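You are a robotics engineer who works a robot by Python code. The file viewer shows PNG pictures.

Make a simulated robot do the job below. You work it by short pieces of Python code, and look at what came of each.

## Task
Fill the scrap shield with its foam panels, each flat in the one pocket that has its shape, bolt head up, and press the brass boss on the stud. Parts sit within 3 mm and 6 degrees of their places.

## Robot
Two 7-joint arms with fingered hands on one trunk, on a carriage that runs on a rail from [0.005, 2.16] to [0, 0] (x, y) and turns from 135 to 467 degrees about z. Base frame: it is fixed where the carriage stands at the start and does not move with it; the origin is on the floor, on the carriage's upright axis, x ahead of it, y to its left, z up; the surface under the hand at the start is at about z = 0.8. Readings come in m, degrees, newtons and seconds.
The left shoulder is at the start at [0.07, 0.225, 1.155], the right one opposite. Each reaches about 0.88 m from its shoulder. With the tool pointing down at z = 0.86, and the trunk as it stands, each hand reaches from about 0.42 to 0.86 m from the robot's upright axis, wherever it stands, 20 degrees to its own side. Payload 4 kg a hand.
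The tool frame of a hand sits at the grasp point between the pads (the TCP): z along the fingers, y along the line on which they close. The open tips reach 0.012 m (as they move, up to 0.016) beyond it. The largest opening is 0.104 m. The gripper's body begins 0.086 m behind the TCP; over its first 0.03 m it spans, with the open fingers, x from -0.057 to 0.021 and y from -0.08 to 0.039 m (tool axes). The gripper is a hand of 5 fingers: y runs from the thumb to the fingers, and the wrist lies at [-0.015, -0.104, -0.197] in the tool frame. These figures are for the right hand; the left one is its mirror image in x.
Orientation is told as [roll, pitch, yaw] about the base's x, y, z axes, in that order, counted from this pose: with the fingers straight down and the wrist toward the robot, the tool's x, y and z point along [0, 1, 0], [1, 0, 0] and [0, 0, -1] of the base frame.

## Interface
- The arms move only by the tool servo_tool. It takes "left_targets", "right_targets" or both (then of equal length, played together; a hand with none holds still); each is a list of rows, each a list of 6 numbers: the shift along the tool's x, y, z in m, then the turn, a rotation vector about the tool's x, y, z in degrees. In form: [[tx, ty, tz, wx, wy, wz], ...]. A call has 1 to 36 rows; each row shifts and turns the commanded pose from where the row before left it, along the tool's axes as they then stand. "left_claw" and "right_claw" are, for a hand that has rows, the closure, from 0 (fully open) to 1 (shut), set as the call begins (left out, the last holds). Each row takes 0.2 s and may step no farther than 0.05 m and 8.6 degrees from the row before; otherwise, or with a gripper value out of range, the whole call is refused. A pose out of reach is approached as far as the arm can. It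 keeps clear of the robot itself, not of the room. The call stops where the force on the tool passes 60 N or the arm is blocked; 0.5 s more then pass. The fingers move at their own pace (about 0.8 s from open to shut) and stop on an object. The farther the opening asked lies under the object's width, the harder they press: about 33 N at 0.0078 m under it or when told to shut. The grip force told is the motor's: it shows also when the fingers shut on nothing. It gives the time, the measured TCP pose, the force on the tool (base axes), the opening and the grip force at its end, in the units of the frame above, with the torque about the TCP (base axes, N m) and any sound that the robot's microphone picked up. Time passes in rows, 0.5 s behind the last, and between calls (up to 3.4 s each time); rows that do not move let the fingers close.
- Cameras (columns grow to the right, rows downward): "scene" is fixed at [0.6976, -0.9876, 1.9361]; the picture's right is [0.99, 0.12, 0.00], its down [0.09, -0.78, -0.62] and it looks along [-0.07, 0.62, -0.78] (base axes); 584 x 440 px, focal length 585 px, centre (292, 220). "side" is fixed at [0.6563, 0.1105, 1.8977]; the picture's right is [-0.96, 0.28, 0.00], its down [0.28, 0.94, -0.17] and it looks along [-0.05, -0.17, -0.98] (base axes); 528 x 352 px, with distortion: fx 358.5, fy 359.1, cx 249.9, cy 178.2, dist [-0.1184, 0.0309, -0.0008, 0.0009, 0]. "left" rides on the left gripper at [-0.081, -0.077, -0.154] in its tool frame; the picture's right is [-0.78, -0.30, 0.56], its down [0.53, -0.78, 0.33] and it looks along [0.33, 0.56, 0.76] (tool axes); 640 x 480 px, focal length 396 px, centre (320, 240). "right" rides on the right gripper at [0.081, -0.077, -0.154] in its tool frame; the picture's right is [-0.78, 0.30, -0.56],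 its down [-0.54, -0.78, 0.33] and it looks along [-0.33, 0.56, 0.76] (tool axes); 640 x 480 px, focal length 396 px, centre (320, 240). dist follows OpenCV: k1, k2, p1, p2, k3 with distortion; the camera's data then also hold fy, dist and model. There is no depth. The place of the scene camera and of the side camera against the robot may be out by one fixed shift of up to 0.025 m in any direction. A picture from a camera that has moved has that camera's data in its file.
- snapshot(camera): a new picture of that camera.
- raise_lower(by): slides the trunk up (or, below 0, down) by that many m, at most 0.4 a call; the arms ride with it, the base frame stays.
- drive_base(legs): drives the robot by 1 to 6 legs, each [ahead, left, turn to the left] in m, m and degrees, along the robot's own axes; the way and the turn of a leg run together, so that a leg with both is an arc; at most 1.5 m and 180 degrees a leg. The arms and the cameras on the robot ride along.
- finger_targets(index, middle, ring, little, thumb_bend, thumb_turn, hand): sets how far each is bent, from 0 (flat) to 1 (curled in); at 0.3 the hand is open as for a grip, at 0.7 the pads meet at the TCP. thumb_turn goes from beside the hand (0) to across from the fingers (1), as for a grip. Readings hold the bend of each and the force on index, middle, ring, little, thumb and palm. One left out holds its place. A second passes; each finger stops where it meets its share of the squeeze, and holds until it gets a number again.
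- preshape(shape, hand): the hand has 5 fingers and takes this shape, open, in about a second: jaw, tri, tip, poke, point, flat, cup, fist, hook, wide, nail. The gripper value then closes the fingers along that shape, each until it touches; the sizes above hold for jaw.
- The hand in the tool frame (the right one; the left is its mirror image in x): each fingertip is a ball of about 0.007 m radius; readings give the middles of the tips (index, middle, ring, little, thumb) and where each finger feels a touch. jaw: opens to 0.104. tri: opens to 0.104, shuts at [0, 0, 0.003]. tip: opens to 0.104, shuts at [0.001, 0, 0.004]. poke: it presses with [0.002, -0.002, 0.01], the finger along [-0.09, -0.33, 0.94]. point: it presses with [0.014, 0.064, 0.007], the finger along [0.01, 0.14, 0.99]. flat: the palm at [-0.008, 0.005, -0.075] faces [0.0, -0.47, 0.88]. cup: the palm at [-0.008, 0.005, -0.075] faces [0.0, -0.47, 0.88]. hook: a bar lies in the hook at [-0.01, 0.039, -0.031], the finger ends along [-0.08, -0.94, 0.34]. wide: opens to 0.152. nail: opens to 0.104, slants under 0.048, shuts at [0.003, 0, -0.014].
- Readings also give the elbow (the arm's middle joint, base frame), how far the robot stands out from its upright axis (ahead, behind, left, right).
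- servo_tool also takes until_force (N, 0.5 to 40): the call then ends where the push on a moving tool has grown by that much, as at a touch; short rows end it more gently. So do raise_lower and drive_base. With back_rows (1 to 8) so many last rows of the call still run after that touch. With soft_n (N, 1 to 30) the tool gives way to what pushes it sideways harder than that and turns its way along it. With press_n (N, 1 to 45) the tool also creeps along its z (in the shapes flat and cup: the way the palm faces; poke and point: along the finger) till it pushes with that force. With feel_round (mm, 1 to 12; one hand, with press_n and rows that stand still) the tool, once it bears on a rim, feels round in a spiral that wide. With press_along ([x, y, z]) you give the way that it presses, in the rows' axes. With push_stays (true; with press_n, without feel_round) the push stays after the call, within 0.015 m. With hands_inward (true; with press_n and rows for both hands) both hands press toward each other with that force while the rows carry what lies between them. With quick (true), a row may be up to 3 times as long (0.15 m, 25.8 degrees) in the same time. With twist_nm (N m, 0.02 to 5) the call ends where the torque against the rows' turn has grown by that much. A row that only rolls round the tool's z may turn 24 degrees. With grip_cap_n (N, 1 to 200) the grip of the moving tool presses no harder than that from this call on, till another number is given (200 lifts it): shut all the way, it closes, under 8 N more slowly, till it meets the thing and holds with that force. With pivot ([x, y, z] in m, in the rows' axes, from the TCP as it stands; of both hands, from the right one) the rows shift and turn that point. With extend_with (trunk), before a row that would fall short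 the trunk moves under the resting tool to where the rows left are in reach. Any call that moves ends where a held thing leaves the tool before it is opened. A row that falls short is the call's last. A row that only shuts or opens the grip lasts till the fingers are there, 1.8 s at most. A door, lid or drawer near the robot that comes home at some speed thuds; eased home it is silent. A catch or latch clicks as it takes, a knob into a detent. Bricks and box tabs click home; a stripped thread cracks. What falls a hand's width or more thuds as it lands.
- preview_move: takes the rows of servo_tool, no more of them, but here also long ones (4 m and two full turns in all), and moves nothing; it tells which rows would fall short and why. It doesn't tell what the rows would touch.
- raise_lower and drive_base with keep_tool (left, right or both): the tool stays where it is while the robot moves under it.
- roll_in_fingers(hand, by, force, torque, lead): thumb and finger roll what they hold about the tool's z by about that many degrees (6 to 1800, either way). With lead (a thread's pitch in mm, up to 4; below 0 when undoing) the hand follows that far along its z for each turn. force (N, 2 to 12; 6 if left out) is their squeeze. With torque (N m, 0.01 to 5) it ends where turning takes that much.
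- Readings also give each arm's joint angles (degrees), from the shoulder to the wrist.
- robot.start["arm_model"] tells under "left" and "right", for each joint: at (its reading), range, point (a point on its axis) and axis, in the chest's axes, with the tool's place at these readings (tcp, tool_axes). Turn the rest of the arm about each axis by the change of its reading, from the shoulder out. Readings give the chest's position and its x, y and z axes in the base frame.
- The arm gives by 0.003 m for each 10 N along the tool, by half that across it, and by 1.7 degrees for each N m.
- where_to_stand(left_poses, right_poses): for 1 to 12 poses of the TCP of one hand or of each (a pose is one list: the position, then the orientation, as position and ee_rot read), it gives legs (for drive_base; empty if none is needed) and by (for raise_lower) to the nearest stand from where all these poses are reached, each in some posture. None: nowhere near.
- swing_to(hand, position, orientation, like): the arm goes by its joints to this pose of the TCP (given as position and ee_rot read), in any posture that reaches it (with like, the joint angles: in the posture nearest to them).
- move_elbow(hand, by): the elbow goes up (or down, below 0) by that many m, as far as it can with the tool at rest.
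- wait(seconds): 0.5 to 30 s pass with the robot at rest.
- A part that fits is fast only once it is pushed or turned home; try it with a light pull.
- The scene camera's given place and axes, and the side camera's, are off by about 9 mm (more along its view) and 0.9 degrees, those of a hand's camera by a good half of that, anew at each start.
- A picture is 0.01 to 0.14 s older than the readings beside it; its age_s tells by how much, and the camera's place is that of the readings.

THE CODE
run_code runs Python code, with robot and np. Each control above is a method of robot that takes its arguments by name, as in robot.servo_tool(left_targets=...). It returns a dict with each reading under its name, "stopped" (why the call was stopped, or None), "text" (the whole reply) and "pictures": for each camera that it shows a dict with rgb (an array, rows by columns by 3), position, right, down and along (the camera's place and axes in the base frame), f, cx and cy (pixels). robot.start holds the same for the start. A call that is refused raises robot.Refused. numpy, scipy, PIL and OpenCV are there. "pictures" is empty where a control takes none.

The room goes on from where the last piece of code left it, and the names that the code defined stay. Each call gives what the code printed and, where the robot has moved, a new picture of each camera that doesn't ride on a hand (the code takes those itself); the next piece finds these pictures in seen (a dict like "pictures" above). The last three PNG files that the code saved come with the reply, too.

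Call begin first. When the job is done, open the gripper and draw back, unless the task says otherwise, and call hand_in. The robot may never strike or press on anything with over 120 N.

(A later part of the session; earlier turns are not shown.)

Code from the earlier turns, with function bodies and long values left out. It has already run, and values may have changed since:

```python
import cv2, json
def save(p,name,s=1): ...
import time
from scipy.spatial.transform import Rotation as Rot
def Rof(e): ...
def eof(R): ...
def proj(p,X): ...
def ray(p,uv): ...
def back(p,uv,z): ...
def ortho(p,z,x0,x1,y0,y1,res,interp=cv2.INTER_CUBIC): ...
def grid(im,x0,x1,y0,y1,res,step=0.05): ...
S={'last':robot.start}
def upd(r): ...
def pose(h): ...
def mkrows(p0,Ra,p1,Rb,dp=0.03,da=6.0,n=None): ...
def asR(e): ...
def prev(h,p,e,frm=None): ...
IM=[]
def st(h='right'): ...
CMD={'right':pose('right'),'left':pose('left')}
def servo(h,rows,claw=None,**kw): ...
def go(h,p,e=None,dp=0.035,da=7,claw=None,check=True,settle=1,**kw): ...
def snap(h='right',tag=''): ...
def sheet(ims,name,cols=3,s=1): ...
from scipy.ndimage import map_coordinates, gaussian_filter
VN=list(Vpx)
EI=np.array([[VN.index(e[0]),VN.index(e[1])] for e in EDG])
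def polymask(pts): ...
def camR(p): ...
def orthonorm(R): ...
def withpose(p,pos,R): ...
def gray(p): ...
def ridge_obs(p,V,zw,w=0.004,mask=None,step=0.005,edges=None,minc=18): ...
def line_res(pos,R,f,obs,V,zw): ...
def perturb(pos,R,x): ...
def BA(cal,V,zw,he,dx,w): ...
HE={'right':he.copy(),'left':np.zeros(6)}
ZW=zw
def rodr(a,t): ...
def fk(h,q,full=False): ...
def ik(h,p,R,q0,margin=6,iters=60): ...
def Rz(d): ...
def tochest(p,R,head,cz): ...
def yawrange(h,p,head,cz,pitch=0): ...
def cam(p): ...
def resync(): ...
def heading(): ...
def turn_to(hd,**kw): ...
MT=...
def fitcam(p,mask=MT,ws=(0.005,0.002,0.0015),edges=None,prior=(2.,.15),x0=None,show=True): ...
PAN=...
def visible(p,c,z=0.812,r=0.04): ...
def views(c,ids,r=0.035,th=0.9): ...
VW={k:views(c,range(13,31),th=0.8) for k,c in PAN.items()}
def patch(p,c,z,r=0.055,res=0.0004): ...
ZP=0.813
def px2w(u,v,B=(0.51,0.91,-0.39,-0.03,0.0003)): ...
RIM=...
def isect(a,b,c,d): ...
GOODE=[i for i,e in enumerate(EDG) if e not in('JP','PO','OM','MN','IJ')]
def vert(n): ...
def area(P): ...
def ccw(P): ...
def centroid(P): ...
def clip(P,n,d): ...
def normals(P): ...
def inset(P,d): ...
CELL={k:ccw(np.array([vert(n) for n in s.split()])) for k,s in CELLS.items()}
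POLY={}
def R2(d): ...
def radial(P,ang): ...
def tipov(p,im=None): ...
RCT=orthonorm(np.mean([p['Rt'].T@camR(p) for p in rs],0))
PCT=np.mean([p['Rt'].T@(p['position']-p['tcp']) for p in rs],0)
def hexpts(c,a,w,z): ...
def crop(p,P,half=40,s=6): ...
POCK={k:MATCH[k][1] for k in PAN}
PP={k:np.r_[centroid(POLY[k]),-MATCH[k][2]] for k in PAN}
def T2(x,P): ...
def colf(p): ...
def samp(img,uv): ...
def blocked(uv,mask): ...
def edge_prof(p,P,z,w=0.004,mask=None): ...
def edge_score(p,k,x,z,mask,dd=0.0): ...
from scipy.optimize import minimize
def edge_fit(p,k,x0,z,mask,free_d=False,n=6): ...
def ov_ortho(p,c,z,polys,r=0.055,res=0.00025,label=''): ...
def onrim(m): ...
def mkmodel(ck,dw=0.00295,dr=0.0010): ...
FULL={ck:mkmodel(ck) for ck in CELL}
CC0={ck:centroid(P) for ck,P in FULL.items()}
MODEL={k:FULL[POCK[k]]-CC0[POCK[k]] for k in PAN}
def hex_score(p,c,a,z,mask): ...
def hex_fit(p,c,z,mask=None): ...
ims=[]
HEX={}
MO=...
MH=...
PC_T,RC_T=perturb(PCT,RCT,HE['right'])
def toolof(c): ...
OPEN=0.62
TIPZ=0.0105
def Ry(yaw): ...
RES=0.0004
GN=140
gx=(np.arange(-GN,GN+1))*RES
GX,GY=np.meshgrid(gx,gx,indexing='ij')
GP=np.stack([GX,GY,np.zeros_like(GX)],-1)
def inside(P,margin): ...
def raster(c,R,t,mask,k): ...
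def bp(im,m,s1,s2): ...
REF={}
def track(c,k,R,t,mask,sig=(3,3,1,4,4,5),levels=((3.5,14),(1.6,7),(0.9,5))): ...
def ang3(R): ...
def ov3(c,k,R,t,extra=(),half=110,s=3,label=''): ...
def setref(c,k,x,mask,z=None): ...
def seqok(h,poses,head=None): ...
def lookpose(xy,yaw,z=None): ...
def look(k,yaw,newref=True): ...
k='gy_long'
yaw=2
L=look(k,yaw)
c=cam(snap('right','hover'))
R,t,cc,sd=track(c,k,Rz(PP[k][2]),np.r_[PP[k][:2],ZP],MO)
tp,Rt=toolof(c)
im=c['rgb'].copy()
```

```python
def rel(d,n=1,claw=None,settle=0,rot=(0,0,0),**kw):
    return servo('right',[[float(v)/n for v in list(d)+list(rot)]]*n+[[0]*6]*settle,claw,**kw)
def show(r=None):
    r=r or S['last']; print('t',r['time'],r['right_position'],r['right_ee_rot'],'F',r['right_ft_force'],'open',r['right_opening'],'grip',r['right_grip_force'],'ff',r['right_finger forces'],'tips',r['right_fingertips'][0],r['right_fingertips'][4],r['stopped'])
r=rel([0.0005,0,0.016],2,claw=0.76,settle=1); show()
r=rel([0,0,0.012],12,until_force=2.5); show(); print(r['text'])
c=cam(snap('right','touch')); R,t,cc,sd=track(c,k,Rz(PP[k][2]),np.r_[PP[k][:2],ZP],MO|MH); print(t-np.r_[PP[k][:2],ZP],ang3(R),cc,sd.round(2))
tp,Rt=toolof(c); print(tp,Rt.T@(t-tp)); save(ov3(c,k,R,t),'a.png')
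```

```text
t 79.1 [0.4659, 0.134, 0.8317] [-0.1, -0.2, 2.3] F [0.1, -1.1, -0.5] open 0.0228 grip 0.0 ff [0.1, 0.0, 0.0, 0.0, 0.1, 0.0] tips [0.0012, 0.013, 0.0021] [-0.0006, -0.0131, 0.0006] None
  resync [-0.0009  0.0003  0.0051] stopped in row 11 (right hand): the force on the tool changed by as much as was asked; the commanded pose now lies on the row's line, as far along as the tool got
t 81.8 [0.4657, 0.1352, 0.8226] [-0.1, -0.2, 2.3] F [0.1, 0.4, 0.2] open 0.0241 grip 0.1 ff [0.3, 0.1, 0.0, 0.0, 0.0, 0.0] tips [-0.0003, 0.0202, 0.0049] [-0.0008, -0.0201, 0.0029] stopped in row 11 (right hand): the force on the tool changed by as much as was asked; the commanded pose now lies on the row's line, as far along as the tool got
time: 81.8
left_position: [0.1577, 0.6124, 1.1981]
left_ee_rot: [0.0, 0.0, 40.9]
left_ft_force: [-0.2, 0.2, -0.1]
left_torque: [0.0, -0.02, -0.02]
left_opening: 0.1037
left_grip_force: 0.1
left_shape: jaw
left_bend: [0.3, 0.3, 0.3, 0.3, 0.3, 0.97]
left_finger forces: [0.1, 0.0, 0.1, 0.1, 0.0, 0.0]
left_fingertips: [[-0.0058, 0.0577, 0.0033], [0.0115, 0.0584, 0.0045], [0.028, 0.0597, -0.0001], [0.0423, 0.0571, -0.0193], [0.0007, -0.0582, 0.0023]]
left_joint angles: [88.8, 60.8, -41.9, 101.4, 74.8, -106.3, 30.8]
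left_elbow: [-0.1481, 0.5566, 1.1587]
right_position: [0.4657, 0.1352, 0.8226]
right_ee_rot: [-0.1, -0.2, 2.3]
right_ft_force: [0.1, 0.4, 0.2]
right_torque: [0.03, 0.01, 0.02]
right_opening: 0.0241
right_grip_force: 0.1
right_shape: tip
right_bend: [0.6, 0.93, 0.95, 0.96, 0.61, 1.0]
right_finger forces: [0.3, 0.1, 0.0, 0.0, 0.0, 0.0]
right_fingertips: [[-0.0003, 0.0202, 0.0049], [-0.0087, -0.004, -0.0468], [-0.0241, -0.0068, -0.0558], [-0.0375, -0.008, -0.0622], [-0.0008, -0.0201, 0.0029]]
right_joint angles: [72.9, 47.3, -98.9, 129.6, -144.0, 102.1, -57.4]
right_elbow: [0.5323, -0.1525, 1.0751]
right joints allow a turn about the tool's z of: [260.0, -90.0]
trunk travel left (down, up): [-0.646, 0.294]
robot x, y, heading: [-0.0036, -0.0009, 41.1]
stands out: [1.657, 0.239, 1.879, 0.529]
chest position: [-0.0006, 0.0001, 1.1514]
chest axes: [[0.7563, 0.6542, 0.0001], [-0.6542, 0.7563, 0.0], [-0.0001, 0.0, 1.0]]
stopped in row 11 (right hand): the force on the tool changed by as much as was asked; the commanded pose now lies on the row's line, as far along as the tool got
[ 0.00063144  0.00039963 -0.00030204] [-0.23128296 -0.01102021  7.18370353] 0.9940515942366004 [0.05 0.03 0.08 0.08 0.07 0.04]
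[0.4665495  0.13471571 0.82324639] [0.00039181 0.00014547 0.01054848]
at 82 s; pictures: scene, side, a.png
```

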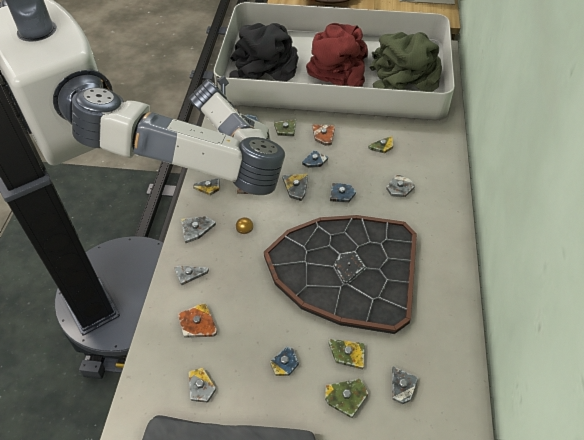

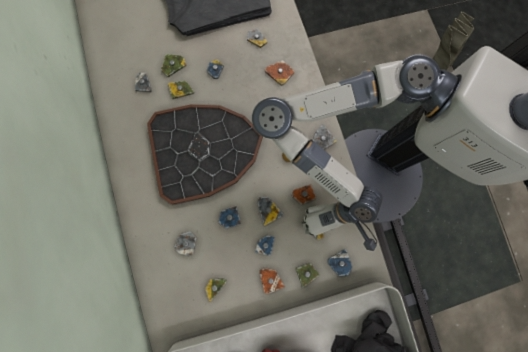

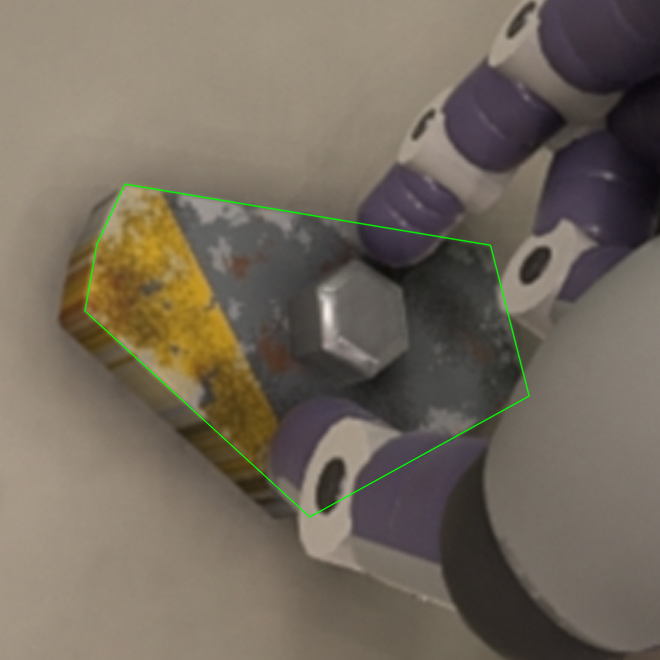

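```python
def inhand(k,Rg,tg,sig=(2,2,1.5,5,5,6),tag='held'):
    "Rg,tg: guess of the panel in the tool frame"
    c=cam(snap('right',tag)); tp,Rt=toolof(c)
    R,t,cc,sd=track(c,k,Rt@Rg,tp+Rt@tg,MH,sig)
    return dict(c=c,R=R,t=t,Rg=Rt.T@R,tg=Rt.T@(t-tp),cc=cc,sd=sd)
def pr_h(H): print('held t',(H['tg']*1e3).round(2),'world',H['t'].round(4),ang3(H['R']).round(2),'cc',round(H['cc'],2),'sd',H['sd'].round(2))
H=dict(Rg=Rt.T@R,tg=Rt.T@(t-tp))
r=rel([0,0,0],1,claw=1.0,grip_cap_n=10); show()
r=rel([0,0,0],3); show()
H=inhand(k,H['Rg'],H['tg']); pr_h(H); im1=ov3(H['c'],k,H['R'],H['t'])
r=rel([0,0,-0.024],4,settle=2); show()
H=inhand(k,H['Rg'],H['tg']); pr_h(H); im2=ov3(H['c'],k,H['R'],H['t'])
sheet([im1,im2],'a.png',2)
```

```text
t 82.7 [0.4658, 0.1352, 0.8227] [-0.1, -0.2, 2.3] F [-0.5, -0.3, 0.7] open 0.0138 grip 10.2 ff [4.8, 0.0, 0.1, 0.0, 4.7, 0.0] tips [0.001, 0.0123, 0.0043] [-0.0005, -0.0169, 0.0032] None
t 83.8 [0.4657, 0.1352, 0.8226] [-0.1, -0.2, 2.3] F [0.0, 0.1, 1.4] open 0.0132 grip 10.6 ff [9.8, 0.0, 0.0, 0.0, 9.8, 0.1] tips [0.001, 0.0123, 0.0043] [0.0004, -0.0163, 0.0028] None
held t [ 0.18 -2.62 10.62] world [0.4639 0.1348 0.8126] [-0.24  0.17  7.94] cc 0.99 sd [0.04 0.03 0.08 0.09 0.08 0.04]
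t 85.2 [0.4661, 0.1337, 0.8469] [-0.1, -0.2, 2.3] F [-0.3, 0.2, -0.5] open 0.0131 grip 10.3 ff [9.7, 0.0, 0.0, 0.0, 9.4, 0.0] tips [0.001, 0.0123, 0.0043] [0.0004, -0.0163, 0.0028] None
held t [ 0.09 -2.58 10.64] world [0.4643 0.1329 0.8373] [-0.61  0.36  8.07] cc 0.99 sd [0.04 0.03 0.08 0.09 0.08 0.04]
at 85 s; pictures: scene, side, a.png
```

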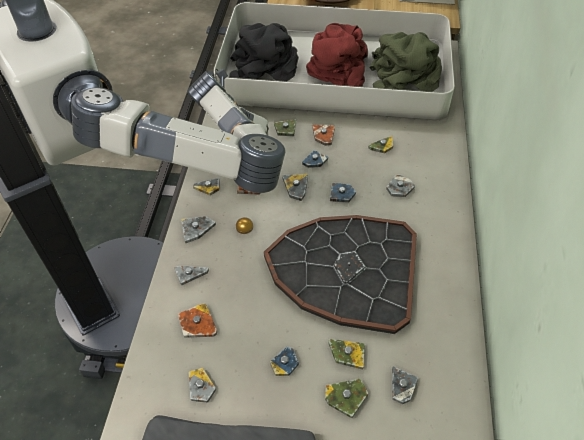

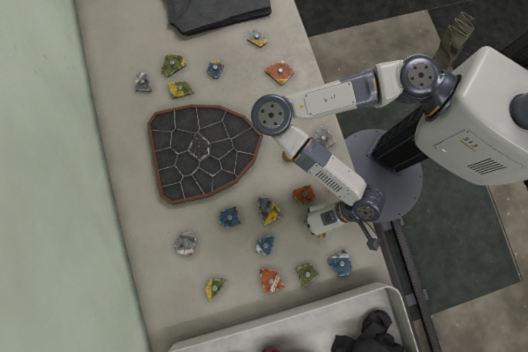

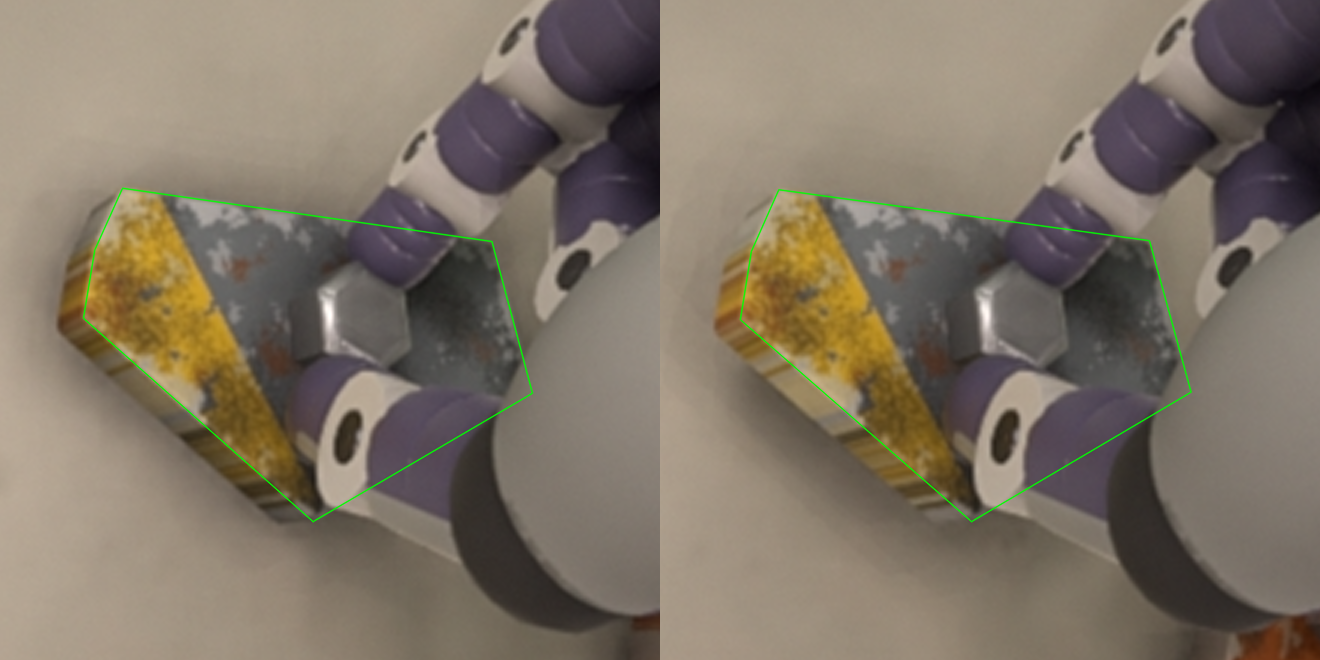

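```python
TH=0.012; PLACED={}
def prism_mask(c,k,R,t,grow=3,bolt=True):
    P=np.c_[MODEL[k],np.zeros(len(MODEL[k]))]; Q=np.vstack([P,P-[0,0,TH]])@R.T+t
    m=np.zeros((480,640),np.uint8)
    if ((Q-c['position'])@c['along']).min()<0.02: return m>0
    cv2.fillConvexPoly(m,cv2.convexHull(proj(c,Q).round().astype(np.int32)),1)
    if grow>0: m=cv2.dilate(m,np.ones((2*grow+1,)*2,np.uint8))
    return m>0
def target_tool(k,H,z,xy=None,a=0):
    "tool pose that puts the held panel's top at (xy,z), turned by a, level"
    xy=CC0[POCK[k]] if xy is None else xy
    Rt=Rz(a)@H['Rg'].T; return np.r_[xy,z]-Rt@H['tg'],Rt
def measure(k,H,tag='over'):
    H=inhand(k,H['Rg'],H['tg'],tag=tag); c=H['c']
    m=MH|prism_mask(c,k,H['R'],H['t'])
    for kk,(R_,t_) in PLACED.items(): m=m|prism_mask(c,kk,R_,t_,0)
    cf=fitcam(IM[c['id']],m,ws=(0.003,0.0015,0.001),edges=GOODE,prior=(1.,.1))
    tp,Rt=toolof(cf); H.update(cf=cf,tp=tp,Rt=Rt,R=Rt@H['Rg'],t=tp+Rt@H['tg'])
    e=(H['t'][:2]-CC0[POCK[k]])*1e3; print(k,'off pocket mm',e.round(2),'z',H['t'][2].round(4),'ang',ang3(H['R']).round(2),'cc',round(H['cc'],2),'tg',(H['tg']*1e3).round(1))
    P=CELL[POCK[k]]
    H['im']=ov3(cf,k,H['R'],H['t'],[(np.c_[P,np.full(len(P),ZW)],(255,0,255))],label=k+' '+tag)
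    return H
def correct(k,H,z,**kw):
    p1,R1=target_tool(k,H,z); d=H['Rt'].T@(p1-H['tp']); rv=Rot.from_matrix(H['Rt'].T@R1).as_rotvec(degrees=True)
    n=max(1,int(np.ceil(max(np.linalg.norm(d)/0.01,np.linalg.norm(rv)/4)))); return rel(d,n,rot=rv,settle=2,**kw)
p0=CMD['right'][0]; go('right',np.r_[p0[:2],0.885],settle=0)
p1,R1=target_tool(k,H,0.874); go('right',p1,R1,dp=0.03)
p1,R1=target_tool(k,H,0.843); go('right',p1,R1,dp=0.01,settle=2); show()
H=measure(k,H); im1=H['im']
correct(k,H,0.839); H=measure(k,H); sheet([im1,H['im']],'a.png',2); save(H['c'],'b.png',1.5)
```

```text
t 90.6 [0.7557, -0.1007, 0.8534] [0.6, -0.4, -5.9] F [-0.3, -0.5, -0.1] open 0.0141 grip 10.4 ff [10.0, 0.0, 0.0, 0.0, 9.6, 0.0] tips [0.0013, 0.0115, 0.0043] [-0.0002, -0.0149, 0.0021] None
cam fit 42 (40, 40, 0.3548128048181017) dpos [ 0.5  0.1 -1.8] drot [0.03 0.08 0.1 ]
gy_long off pocket mm [ 0.45 -1.39] z 0.8419 ang [-0.01  0.44 -0.85] cc 0.99 tg [ 0.3 -1.9 10.6]
cam fit 43 (28, 28, 0.17039571423070016) dpos [-0.1 -0.3 -0.6] drot [-0.    0.04  0.04]
gy_long off pocket mm [-0.45  0.18] z 0.8385 ang [ 0.14 -0.1  -0.08] cc 0.99 tg [ 0.3 -1.9 10.6]
at 92 s; pictures: scene, side, a.png, b.png
```

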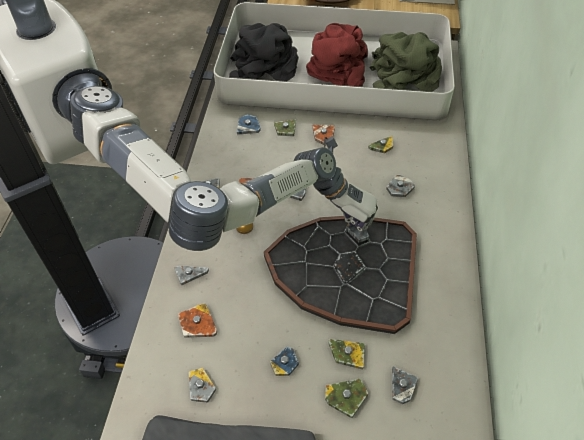

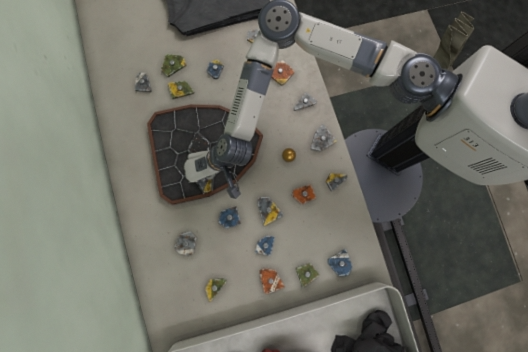

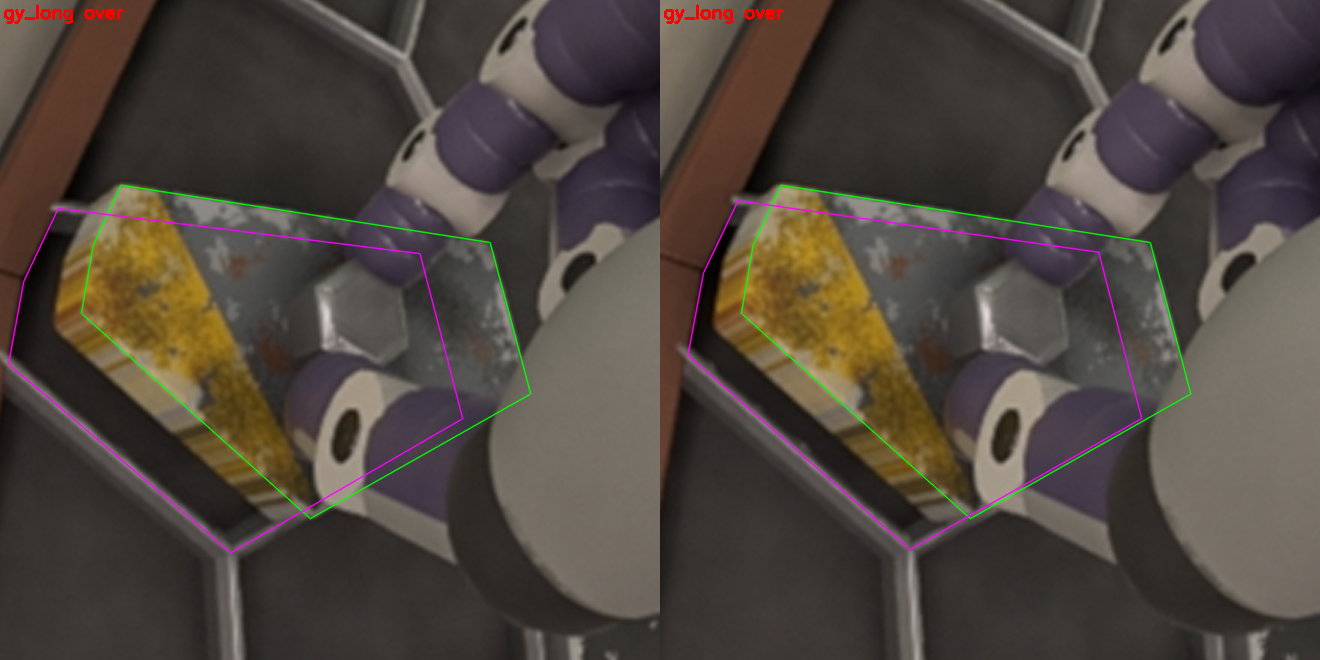

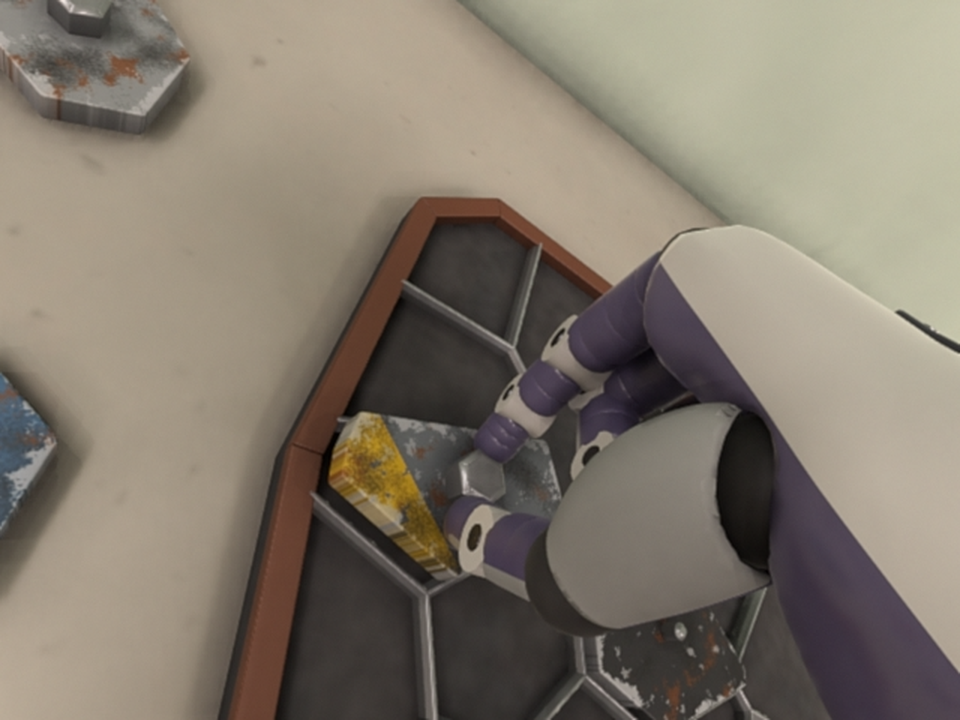

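```python
r=rel([0,0,0.020],20,until_force=3); show()
H=measure(k,H,'down'); save(H['im'],'a.png')
```

```text
resync [-0.0006 -0.0026  0.0031] stopped in row 19 (right hand): the force on the tool changed by as much as was asked; the commanded pose now lies on the row's line, as far along as the tool got
t 95.9 [0.7539, -0.0993, 0.8339] [0.8, -1.0, -5.2] F [0.0, 0.4, 0.0] open 0.0142 grip 9.9 ff [10.0, 0.0, 0.0, 0.1, 9.8, 0.0] tips [0.001, 0.0126, 0.0034] [-0.0002, -0.0149, 0.0021] stopped in row 19 (right hand): the force on the tool changed by as much as was asked; the commanded pose now lies on the row's line, as far along as the tool got
cam fit 44 (14, 14, 0.10115012750167252) dpos [-0.6  0.8 -0.6] drot [ 0.03  0.01 -0.02]
gy_long off pocket mm [1.34 0.81] z 0.8243 ang [-0.08 -0.16 -0.19] cc 0.99 tg [ 0.3 -1.8 10.6]
at 96 s; pictures: scene, side, a.png
```

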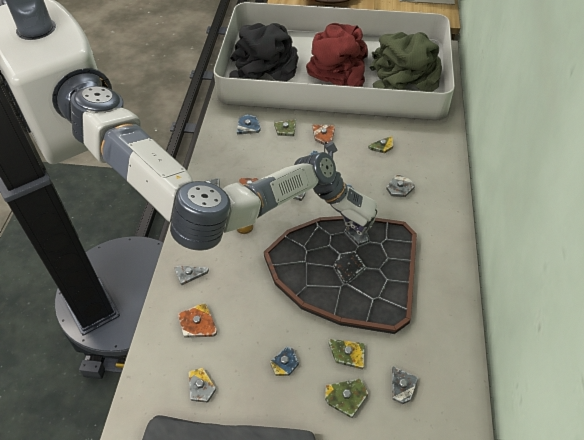

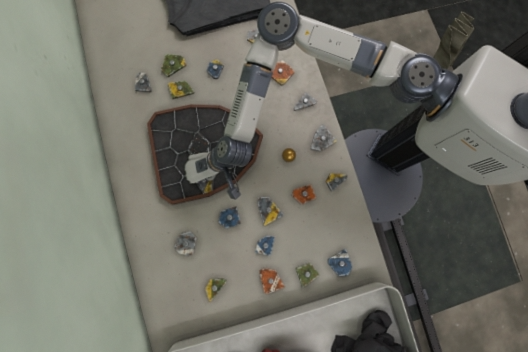

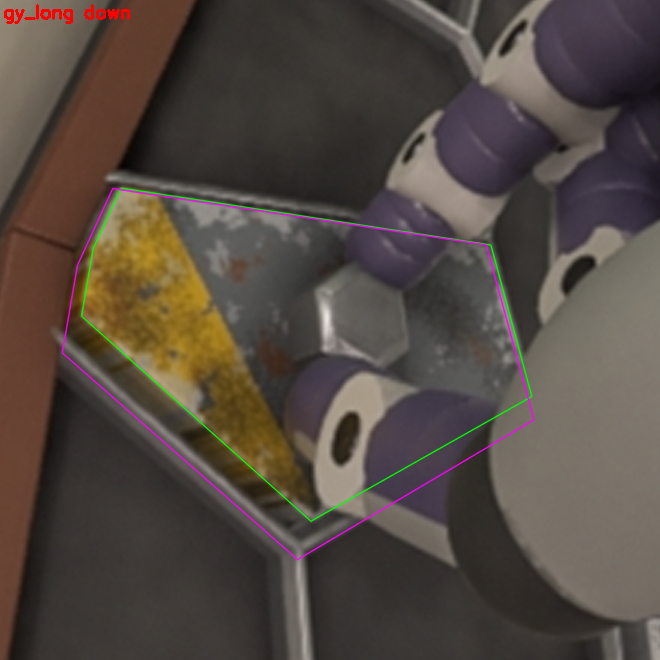

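```python
r=rel([0,0,0],1,claw=0.74); show()
r=rel([0,0,0],2); show()
r=rel([0,0,-0.03],3); show()
yaw=eof(CMD['right'][1])[2]
go('right',lookpose(CC0[POCK[k]],yaw,0.835),Ry(yaw),claw=OPEN,settle=2)
p=snap('right','check'); save(p,'b.png',1.5)
cf=fitcam(p,MO|prism_mask(cam(p),k,np.eye(3),np.r_[CC0[POCK[k]],0.824],0),edges=GOODE,prior=(1,.1))
R,t,cc,sd=track(cf,k,np.eye(3),np.r_[CC0[POCK[k]],0.824],MO); print((t[:2]-CC0[POCK[k]])*1e3,t[2],ang3(R),cc)
P=CELL[POCK[k]]; save(ov3(cf,k,R,t,[(np.c_[P,np.full(len(P),ZW)],(255,0,255))],half=90,s=5),'a.png')
```

```text
t 97.2 [0.7547, -0.0986, 0.8357] [0.8, -0.9, -5.2] F [0.5, 0.7, 2.0] open 0.0271 grip 0.0 ff [0.0, 0.0, 0.0, 0.0, 1.6, 0.0] tips [0.0002, 0.0211, 0.0041] [-0.0001, -0.0233, 0.0037] None
t 97.8 [0.7546, -0.0987, 0.8355] [0.8, -0.9, -5.2] F [0.5, -0.1, 1.4] open 0.028 grip 0.1 ff [0.0, 0.1, 0.0, 0.0, 1.5, 0.1] tips [0.0002, 0.0211, 0.0041] [-0.0001, -0.0233, 0.0037] None
t 98.8 [0.7532, -0.0988, 0.8665] [0.8, -1.0, -5.2] F [-0.1, 0.2, 0.2] open 0.027 grip 0.1 ff [0.0, 0.0, 0.0, 0.0, 0.0, 0.0] tips [0.0002, 0.0211, 0.0041] [0.0002, -0.0222, 0.0035] None
cam fit 45 (58, 58, 0.20142487770004983) dpos [-0.2  1.  -1. ] drot [0.04 0.04 0.05]
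[-0.26289141  0.19848662] 0.8240875335339839 [-0.01302754  0.03453221 -0.5627849 ] 0.9945840494634223
at 100 s; pictures: scene, side, b.png, a.png
```

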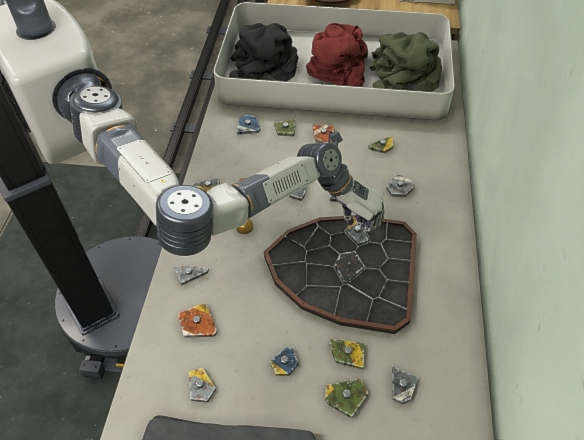

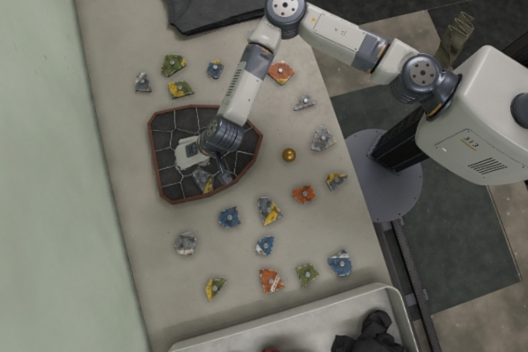

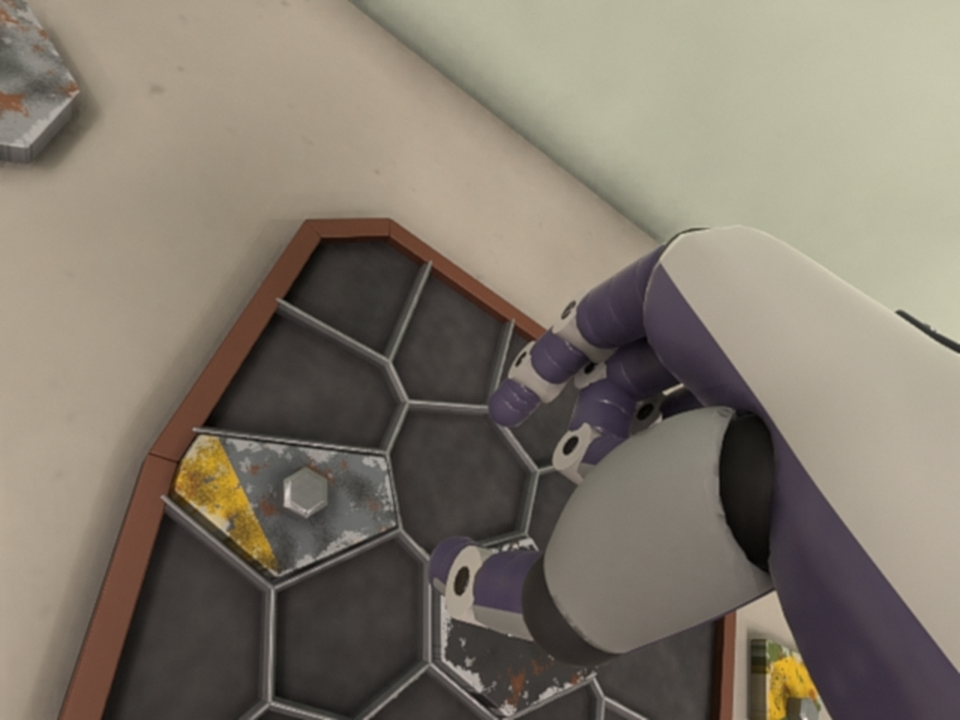

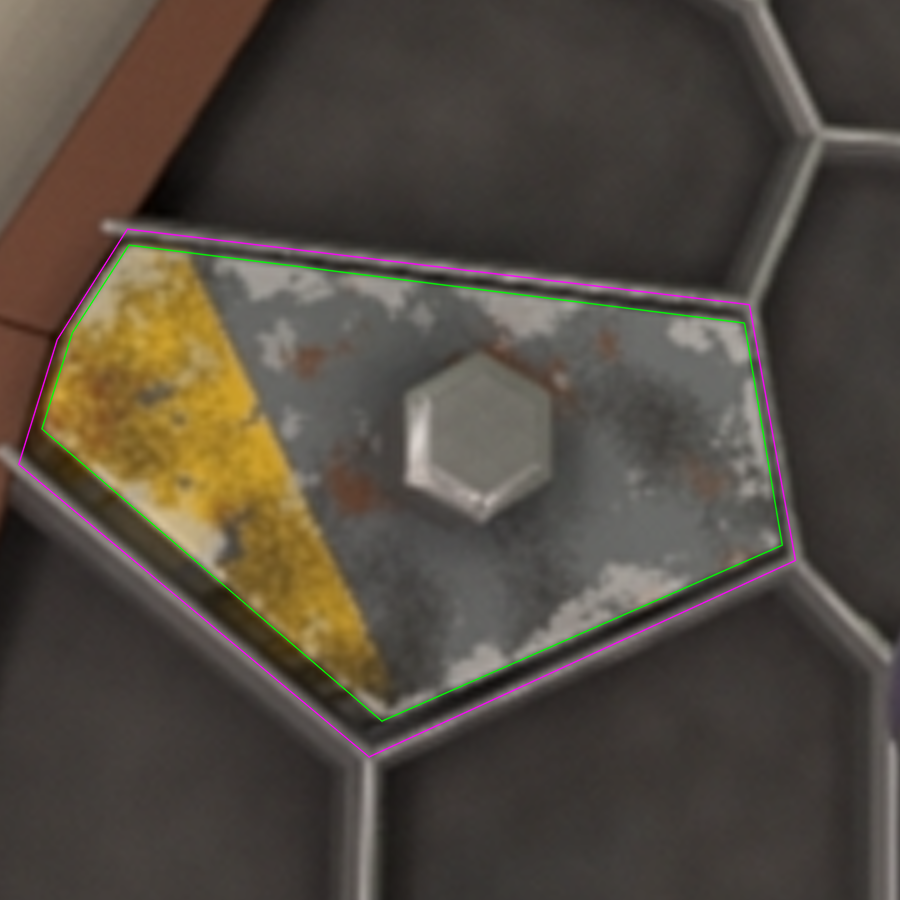

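```python
PLACED[k]=(R,t); ZS=0.824
def ridge_obs(p,V,zw,w=0.004,mask=None,step=0.005,edges=None,minc=10):
    g=gray(p); out=[]
    for ei,(i,j) in enumerate(EI):
        if edges is not None and ei not in edges: continue
        a,b=V[i],V[j]; L=np.linalg.norm(b-a); t=(b-a)/L; n=np.array([-t[1],t[0]])
        m1=0.004; m2=0.006 if VN[j].islower() else 0.004
        if L<m1+m2+0.001: continue
        ss=np.linspace(m1,L-m2,max(1,int((L-m1-m2)/step)+1))
        ds=np.arange(-w-0.002,w+0.002+1e-9,0.0001)
        P=a+ss[:,None,None,None]*t+ds[None,:,None,None]*n+np.array([-0.001,0,0.001])[None,None,:,None]*t
        P=np.concatenate([P,np.full(P.shape[:-1]+(1,),zw)],-1)
        if ((P-p['position'])@p['along']).min()<0.03: continue
        uv=proj(p,P); bl=blocked(uv,mask).any(2)
        if bl.all(): continue
        PR=map_coordinates(g,[uv[...,1],uv[...,0]],order=3,prefilter=False,mode='nearest').mean(2)
        for q in range(len(ss)):
            pr_=np.where(bl[q],np.nan,PR[q]); core=pr_[20:-20]
            if np.isnan(core).all(): continue
            m=20+np.nanargmax(core)
            if m in(20,len(pr_)-21) or np.isnan(pr_[m-7:m+8]).any(): continue
            if pr_[m]-max(np.nanmin(pr_[m-20:m]),np.nanmin(pr_[m:m+21]))<minc: continue
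            out.append((ei,*uv[q,m,1]))
    return np.array(out).reshape(-1,3)
for i in (42,43,44):
    c=cam(IM[i]); tp,Rt=toolof(c); m=MH|prism_mask(c,k,Rt@H['Rg'],tp+Rt@H['tg'],2)
    cf=fitcam(IM[i],m,ws=(0.003,0.0015,0.001),edges=GOODE,prior=(1.,.1)); tp,Rt=toolof(cf); print(((tp+Rt@H['tg'])-np.r_[CC0['L2'],ZS])*1e3)
import re
go('right',[0.66,-0.13,0.90],Ry(-10))
def sweep(xy,z,head,y0):
    res=[]
    for sg in (-1,1):
        p0,Ra=CMD['right']; D=Rz(heading()-head); rows=[]
        chain=[(np.r_[xy,z+0.05],Ry(y0)),(np.r_[xy,z],Ry(y0))]
        for p,R in chain:
            p=D@p;R=D@R; rows+=mkrows(p0,Ra,p,R,0.15,30); p0,Ra=p,R
        n0=len(rows); rows+=[[0,0,0,0,0,-sg*10.]]*min(18,36-n0)
        t=robot.preview_move(right_targets=rows)['text'].split('\n')[0]
        if t.startswith('every'): res.append(y0+sg*10*(len(rows)-n0)); continue
        b=[int(v) for v in re.findall(r'\d+',t.split('(')[0])]
        if min(b)<=n0: return None
        res.append(y0+sg*10*(min(b)-n0-1))
    return res
t0=time.time()
for ck in ('T1','T3','T5','M1','R1','M6','B2'):
    print(ck,[(hd,sweep(CC0[ck],0.835,hd,-20)) for hd in (0,15,30,45)])
print(time.time()-t0)
```

```text
cam fit 42 (46, 46, 0.2851454597720016) dpos [ 0.5  0.1 -1.8] drot [0.03 0.08 0.1 ]
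[ 0.5750318  -1.44465592 17.89357366]
cam fit 43 (44, 44, 0.19737257364750632) dpos [ 0.1 -0.3 -0.7] drot [-0.    0.05  0.03]
[-0.22467379  0.09450255 14.45092342]
cam fit 44 (27, 27, 0.18184084421749544) dpos [-1.2  0.  -1.5] drot [0.02 0.09 0.02]
[ 0.50565587 -0.01144438 -0.67005738]
T1 [(0, None), (15, [-30, 20]), (30, [-70, 20]), (45, [-90, 30])]
T3 [(0, None), (15, [-50, 10]), (30, [-80, 10]), (45, [-100, 50])]
T5 [(0, None), (15, [-70, 0]), (30, [-90, 10]), (45, [-110, 40])]
M1 [(0, [-40, 10]), (15, [-80, 20]), (30, [-110, 50]), (45, [-140, 90])]
R1 [(0, [-80, 10]), (15, [-110, 10]), (30, [-140, 60]), (45, [-150, 80])]
M6 [(0, [-110, 30]), (15, [-160, 70]), (30, [-200, 110]), (45, [-200, 150])]
B2 [(0, [-200, 40]), (15, [-200, 110]), (30, [-200, 140]), (45, [-200, 150])]
34.943957567214966
at 101 s; pictures: scene, side
```

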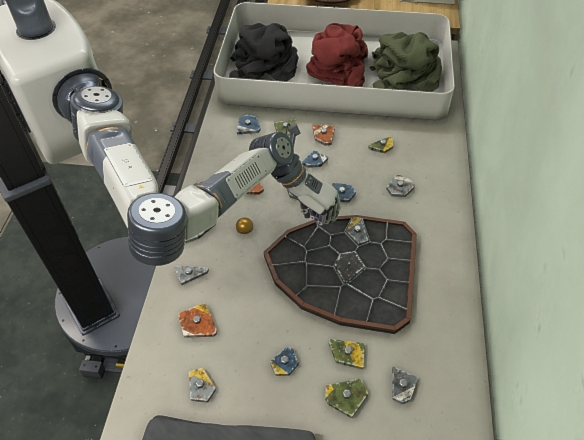

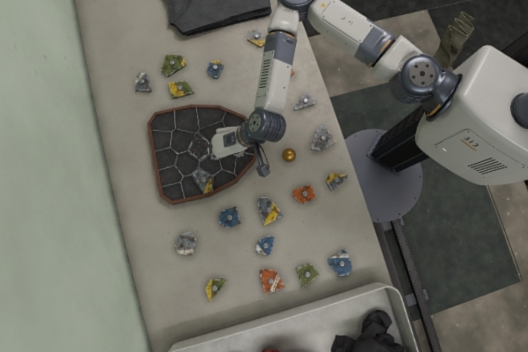

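```python
ZT=0.885; LOG=[]
def wrap(a): return (a+180)%360-180
def curyaw(): return eof(CMD['right'][1])[2]
def must(r):
    if r is None or r['stopped']: raise RuntimeError('move failed: '+str(None if r is None else r['stopped']))
    e=S['last']['right_elbow']
    if e[2]<0.97: raise RuntimeError('elbow low %s'%e)
    return r
def travel(p,R,claw=None,zt=ZT,dp=0.035):
    "up, across, down"
    p0,Ra=CMD['right']; p=np.array(p,float); R=asR(R); z=max(zt,p[2])
    t=seqok('right',[(np.r_[p0[:2],max(z,p0[2])],Ra),(np.r_[p[:2],z],R),(p,R)])
    if not t.startswith('every'): raise RuntimeError('travel: '+t)
    if p0[2]<z-0.004: must(go('right',np.r_[p0[:2],z],Ra,dp=0.015,settle=0,check=False))
    must(go('right',np.r_[p[:2],z],R,dp=dp,da=6,claw=claw,settle=1,check=False))
    return must(go('right',p,R,dp=0.012,settle=2,check=False))
def pick(k,yaw,zp=None):
    travel(lookpose(PP[k][:2],yaw),Ry(yaw),claw=OPEN)
    L=look(k,yaw); LOG.append(L['im'])
    if L['cc']<0.8 or np.linalg.norm(L['hc']-L['x'][:2])>0.0016 or np.linalg.norm(L['x'][:2]-L['xt'][:2])>0.0016: raise RuntimeError('look doubtful')
    HEX[k]=(HEX[k][0],(L['ha']-L['x'][2])%60)
    yaw=yaw+(L['ha']-yaw+30)%60-30; Rt=Ry(yaw)
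    want=np.array([0.0003,-0.0018,0.0])
    must(go('right',np.r_[L['x'][:2],ZP+TIPZ+0.020]-Rt@want,Rt,dp=0.02,settle=1))
    must(rel([0,0,0],3,claw=0.74))
    c=cam(snap('right','hover')); R,t,cc,sd=track(c,k,Rz(PP[k][2]),np.r_[PP[k][:2],ZP],MO|MH,sig=(3,3,1,1,1,5)); tp,Rt=toolof(c); tg=Rt.T@(t-tp)
    d=tg-want-[0,0,0.0109]; print('hover',(tg*1e3).round(1),round(cc,2))
    if cc<0.8 or np.hypot(*d[:2])>0.004 or abs(d[2]-0.0196)>0.004: raise RuntimeError('hover doubtful')
    must(rel([d[0],d[1],0.008],2))
    r=rel([0,0,d[2]-0.008],6,until_force=3.5,settle=1)
    if r['stopped']:
        print('touched on the way down'); rel([0,0,-0.0003],1)
    c=cam(snap('right','pregrip')); tp,Rt2=toolof(c); R2_,t2,cc,sd=track(c,k,R,t,MO|MH,sig=(3,3,2,1,1,5)); tg=Rt2.T@(t2-tp); print('pregrip',(tg*1e3).round(1),round(cc,2))
    if cc<0.75 or tg[2]>0.0135: raise RuntimeError('pregrip doubtful')
    if tg[2]>0.0116: rel([0,0,tg[2]-0.0109],1,settle=1,until_force=3.5); tg[2]=0.011
    must(rel([0,0,0],1,claw=1.0,grip_cap_n=10)); r=must(rel([0,0,0],3))
    if not(0.011<r['right_opening']<0.0175 and r['right_grip_force']>6): show(); raise RuntimeError('grip doubtful')
    must(rel([0,0,-0.024],4,settle=2))
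    H=inhand(k,Rt2.T@R2_,np.array([0.0003,-0.0024,tg[2]])); pr_h(H); show()
    if H['cc']<0.75 or abs(ang3(H['R'])[:2]).max()>6 or H['t'][2]<ZP+0.018:
        LOG.append(ov3(H['c'],k,H['R'],H['t'])); raise RuntimeError('hold doubtful')
    return H
def others_mask(c,m,skip=None):
    for kk,(R_,t_) in PLACED.items():
        if kk!=skip: m=m|prism_top(c,kk,R_,t_)
    return m
def prism_top(c,k,R,t):
    Q=np.c_[inset(MODEL[k],-0.0004),np.zeros(len(inset(MODEL[k],-0.0004)))]; Q=np.vstack([Q,Q-[0,0,0.004],hexpts([0,0],0,0.018,0.01)])
    m=np.zeros((480,640),np.uint8); Q=Q@R.T+t
    if ((Q-c['position'])@c['along']).min()<0.02: return m>0
    cv2.fillConvexPoly(m,(cv2.convexHull(proj(c,Q).astype(np.float32))*16).round().astype(np.int32),1,cv2.LINE_8,4); return m>0
def measure(k,H,tag='over'):
    H=inhand(k,H['Rg'],H['tg'],tag=tag); c=H['c']
    m0=MH|prism_mask(c,k,H['R'],H['t'],2)
    cf=fitcam(IM[c['id']],others_mask(c,m0),ws=(0.0025,0.0015),edges=GOODE,prior=(1.,.1),show=False)
    cf=fitcam(IM[c['id']],others_mask(cf,m0),ws=(0.0025,0.0015,0.001),edges=GOODE,prior=(1.,.1))
    tp,Rt=toolof(cf); H.update(cf=cf,tp=tp,Rt=Rt,R=Rt@H['Rg'],t=tp+Rt@H['tg'])
    H['e']=e=(H['t'][:2]-CC0[POCK[k]])*1e3; print('  ',tag,'off pocket mm',e.round(2),'z',H['t'][2].round(4),'ang',ang3(H['R']).round(2),'cc',round(H['cc'],2),'tg',(H['tg']*1e3).round(1))
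    H['im']=ov3(cf,k,H['R'],H['t'],[(np.c_[P,np.full(len(P),ZW)],(255,0,255)) for P in CELL.values() if np.linalg.norm(P.mean(0)-CC0[POCK[k]])<0.12],label=k+' '+tag)
    return H
def release():
    must(rel([0,0,0],1,claw=0.76)); must(rel([0,0,0],1)); must(rel([0,0,-0.03],4))
def check(k,yaw=None):
    yaw=curyaw() if yaw is None else yaw; xy=CC0[POCK[k]]
    must(go('right',lookpose(xy,yaw,0.83),Ry(yaw),claw=OPEN,settle=2))
    p=snap('right','check '+k); c=cam(p); R,t=np.eye(3),np.r_[xy,ZS]
    R,t,cc,sd=track(c,k,R,t,MO)
    cf=fitcam(p,others_mask(c,MO|prism_top(c,k,R,t),k),ws=(0.0025,0.0015,0.001),edges=GOODE,prior=(1,.1))
    R,t,cc,sd=track(cf,k,R,t,MO); print('CHECK',k,((t-np.r_[xy,ZS])*1e3).round(2),ang3(R).round(2),round(cc,2))
    P=CELL[POCK[k]]; LOG.append(ov3(cf,k,R,t,[(np.c_[P,np.full(len(P),ZW)],(255,0,255))],label=k+' check'))
    PLACED[k]=(R,t); PP[k]=np.r_[t[:2],ang3(R)[2]]
    if cc<0.75 or abs(t[2]-ZS)>0.0018 or abs(ang3(R)[:2]).max()>1.5: raise RuntimeError('not seated')
def place(k,H,carry=True):
    if carry:
        p1,R1=target_tool(k,H,0.844); travel(p1,R1,dp=0.03)
    H=measure(k,H)
    for i in range(3):
        if H['cc']<0.75 or np.hypot(*H['e'])>5: LOG.append(H['im']); raise RuntimeError('over doubtful')
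        must(correct(k,H,0.839)); H=measure(k,H)
        if np.hypot(*H['e'])<0.65 and abs(ang3(H['R'])[2])<0.6: break
    LOG.append(H['im']); S['H']=H
    dz=H['t'][2]-ZS; d=H['Rt'].T@np.r_[-0.5e-3*H['e'],-(dz+0.005)]
    r=rel(d,int((dz+0.005)/0.001),until_force=3)
    H=measure(k,H,'down'); S['H']=H
    if not r['stopped'] or H['t'][2]>ZS+0.0022 or abs(ang3(H['R'])[:2]).max()>2.5: LOG.append(H['im']); raise RuntimeError('not down')
    release(); check(k)
def out():
    if LOG: sheet(LOG[-6:],'a.png',3,0.75)
    LOG.clear()
def run(f):
    try: f()
    except RuntimeError as e: print('!!!',e); show()
    out(); st()
def job(k,yaw):
    H=pick(k,yaw); S['H']=H; place(k,H)
run(lambda:job('blue_big',9.5))
```

```text
look blue_big moved [-0.9  1.2] 0.0 cc 0.99 | edge-tex [-0.3  0.  -0.2] 6.87 | hex-edge [ 0.7 -0.5] hexang 9.4 was 9.5
hover [-1.5 -2.3 32.5] 0.99
pregrip [ 0.1 -0.6  9.9] 0.99
held t [-0.09 -2.68  9.9 ] world [0.4176 0.2636 0.8379] [-0.37  0.26 44.37] cc 0.99 sd [0.02 0.01 0.03 0.05 0.04 0.02]
t 113.5 [0.4216, 0.2647, 0.8461] [-0.1, 0.3, 9.5] F [0.4, 0.2, 0.4] open 0.0128 grip 9.6 ff [9.5, 0.0, 0.0, 0.1, 9.2, 0.1] tips [0.001, 0.0122, 0.0041] [-0.0002, -0.0147, 0.0033] None
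cam fit 50 (74, 68, 0.2986601160913239) dpos [ 0.9  0.6 -0.8] drot [ 0.03 -0.    0.09]
   over off pocket mm [1.07 1.03] z 0.8445 ang [-1.22 -1.51  0.05] cc 0.98 tg [ 0.2 -2.5 10.3]
cam fit 51 (73, 67, 0.31378606003809106) dpos [ 0.5 -0.  -0.1] drot [-0.01 -0.01  0.04]
   over off pocket mm [ 0.35 -0.03] z 0.8383 ang [ 0.27 -0.36 -0.27] cc 0.98 tg [ 0.3 -2.5 10.4]
  resync [0.0009 0.0017 0.006 ] stopped in row 16 (right hand): the force on the tool changed by as much as was asked; the commanded pose now lies on the row's line, as far along as the tool got
cam fit 52 (54, 54, 0.21571749214788105) dpos [ 0.7  0.3 -1.5] drot [ 0.02 -0.02  0.03]
   down off pocket mm [0.2  0.89] z 0.8254 ang [ 0.11  0.04 -1.4 ] cc 0.98 tg [ 0.6 -2.6 10.3]
cam fit 53 (107, 102, 0.2428823972065316) dpos [-0.8  0.7 -1.1] drot [0.06 0.03 0.06]
CHECK blue_big [-0.41  0.44  1.45] [-0.01 -0.04 -1.03] 0.99
t 129.2 right [0.7785, -0.2776, 0.8907] [-0.2, 0.5, -34.9] F [0.1, -1.1, 0.2] open 0.0399 grip 0.1 J [80.3, 95.0, -92.6, 88.3, -125.7, 67.9, -99.9]
at 129 s; pictures: scene, side, a.png
```

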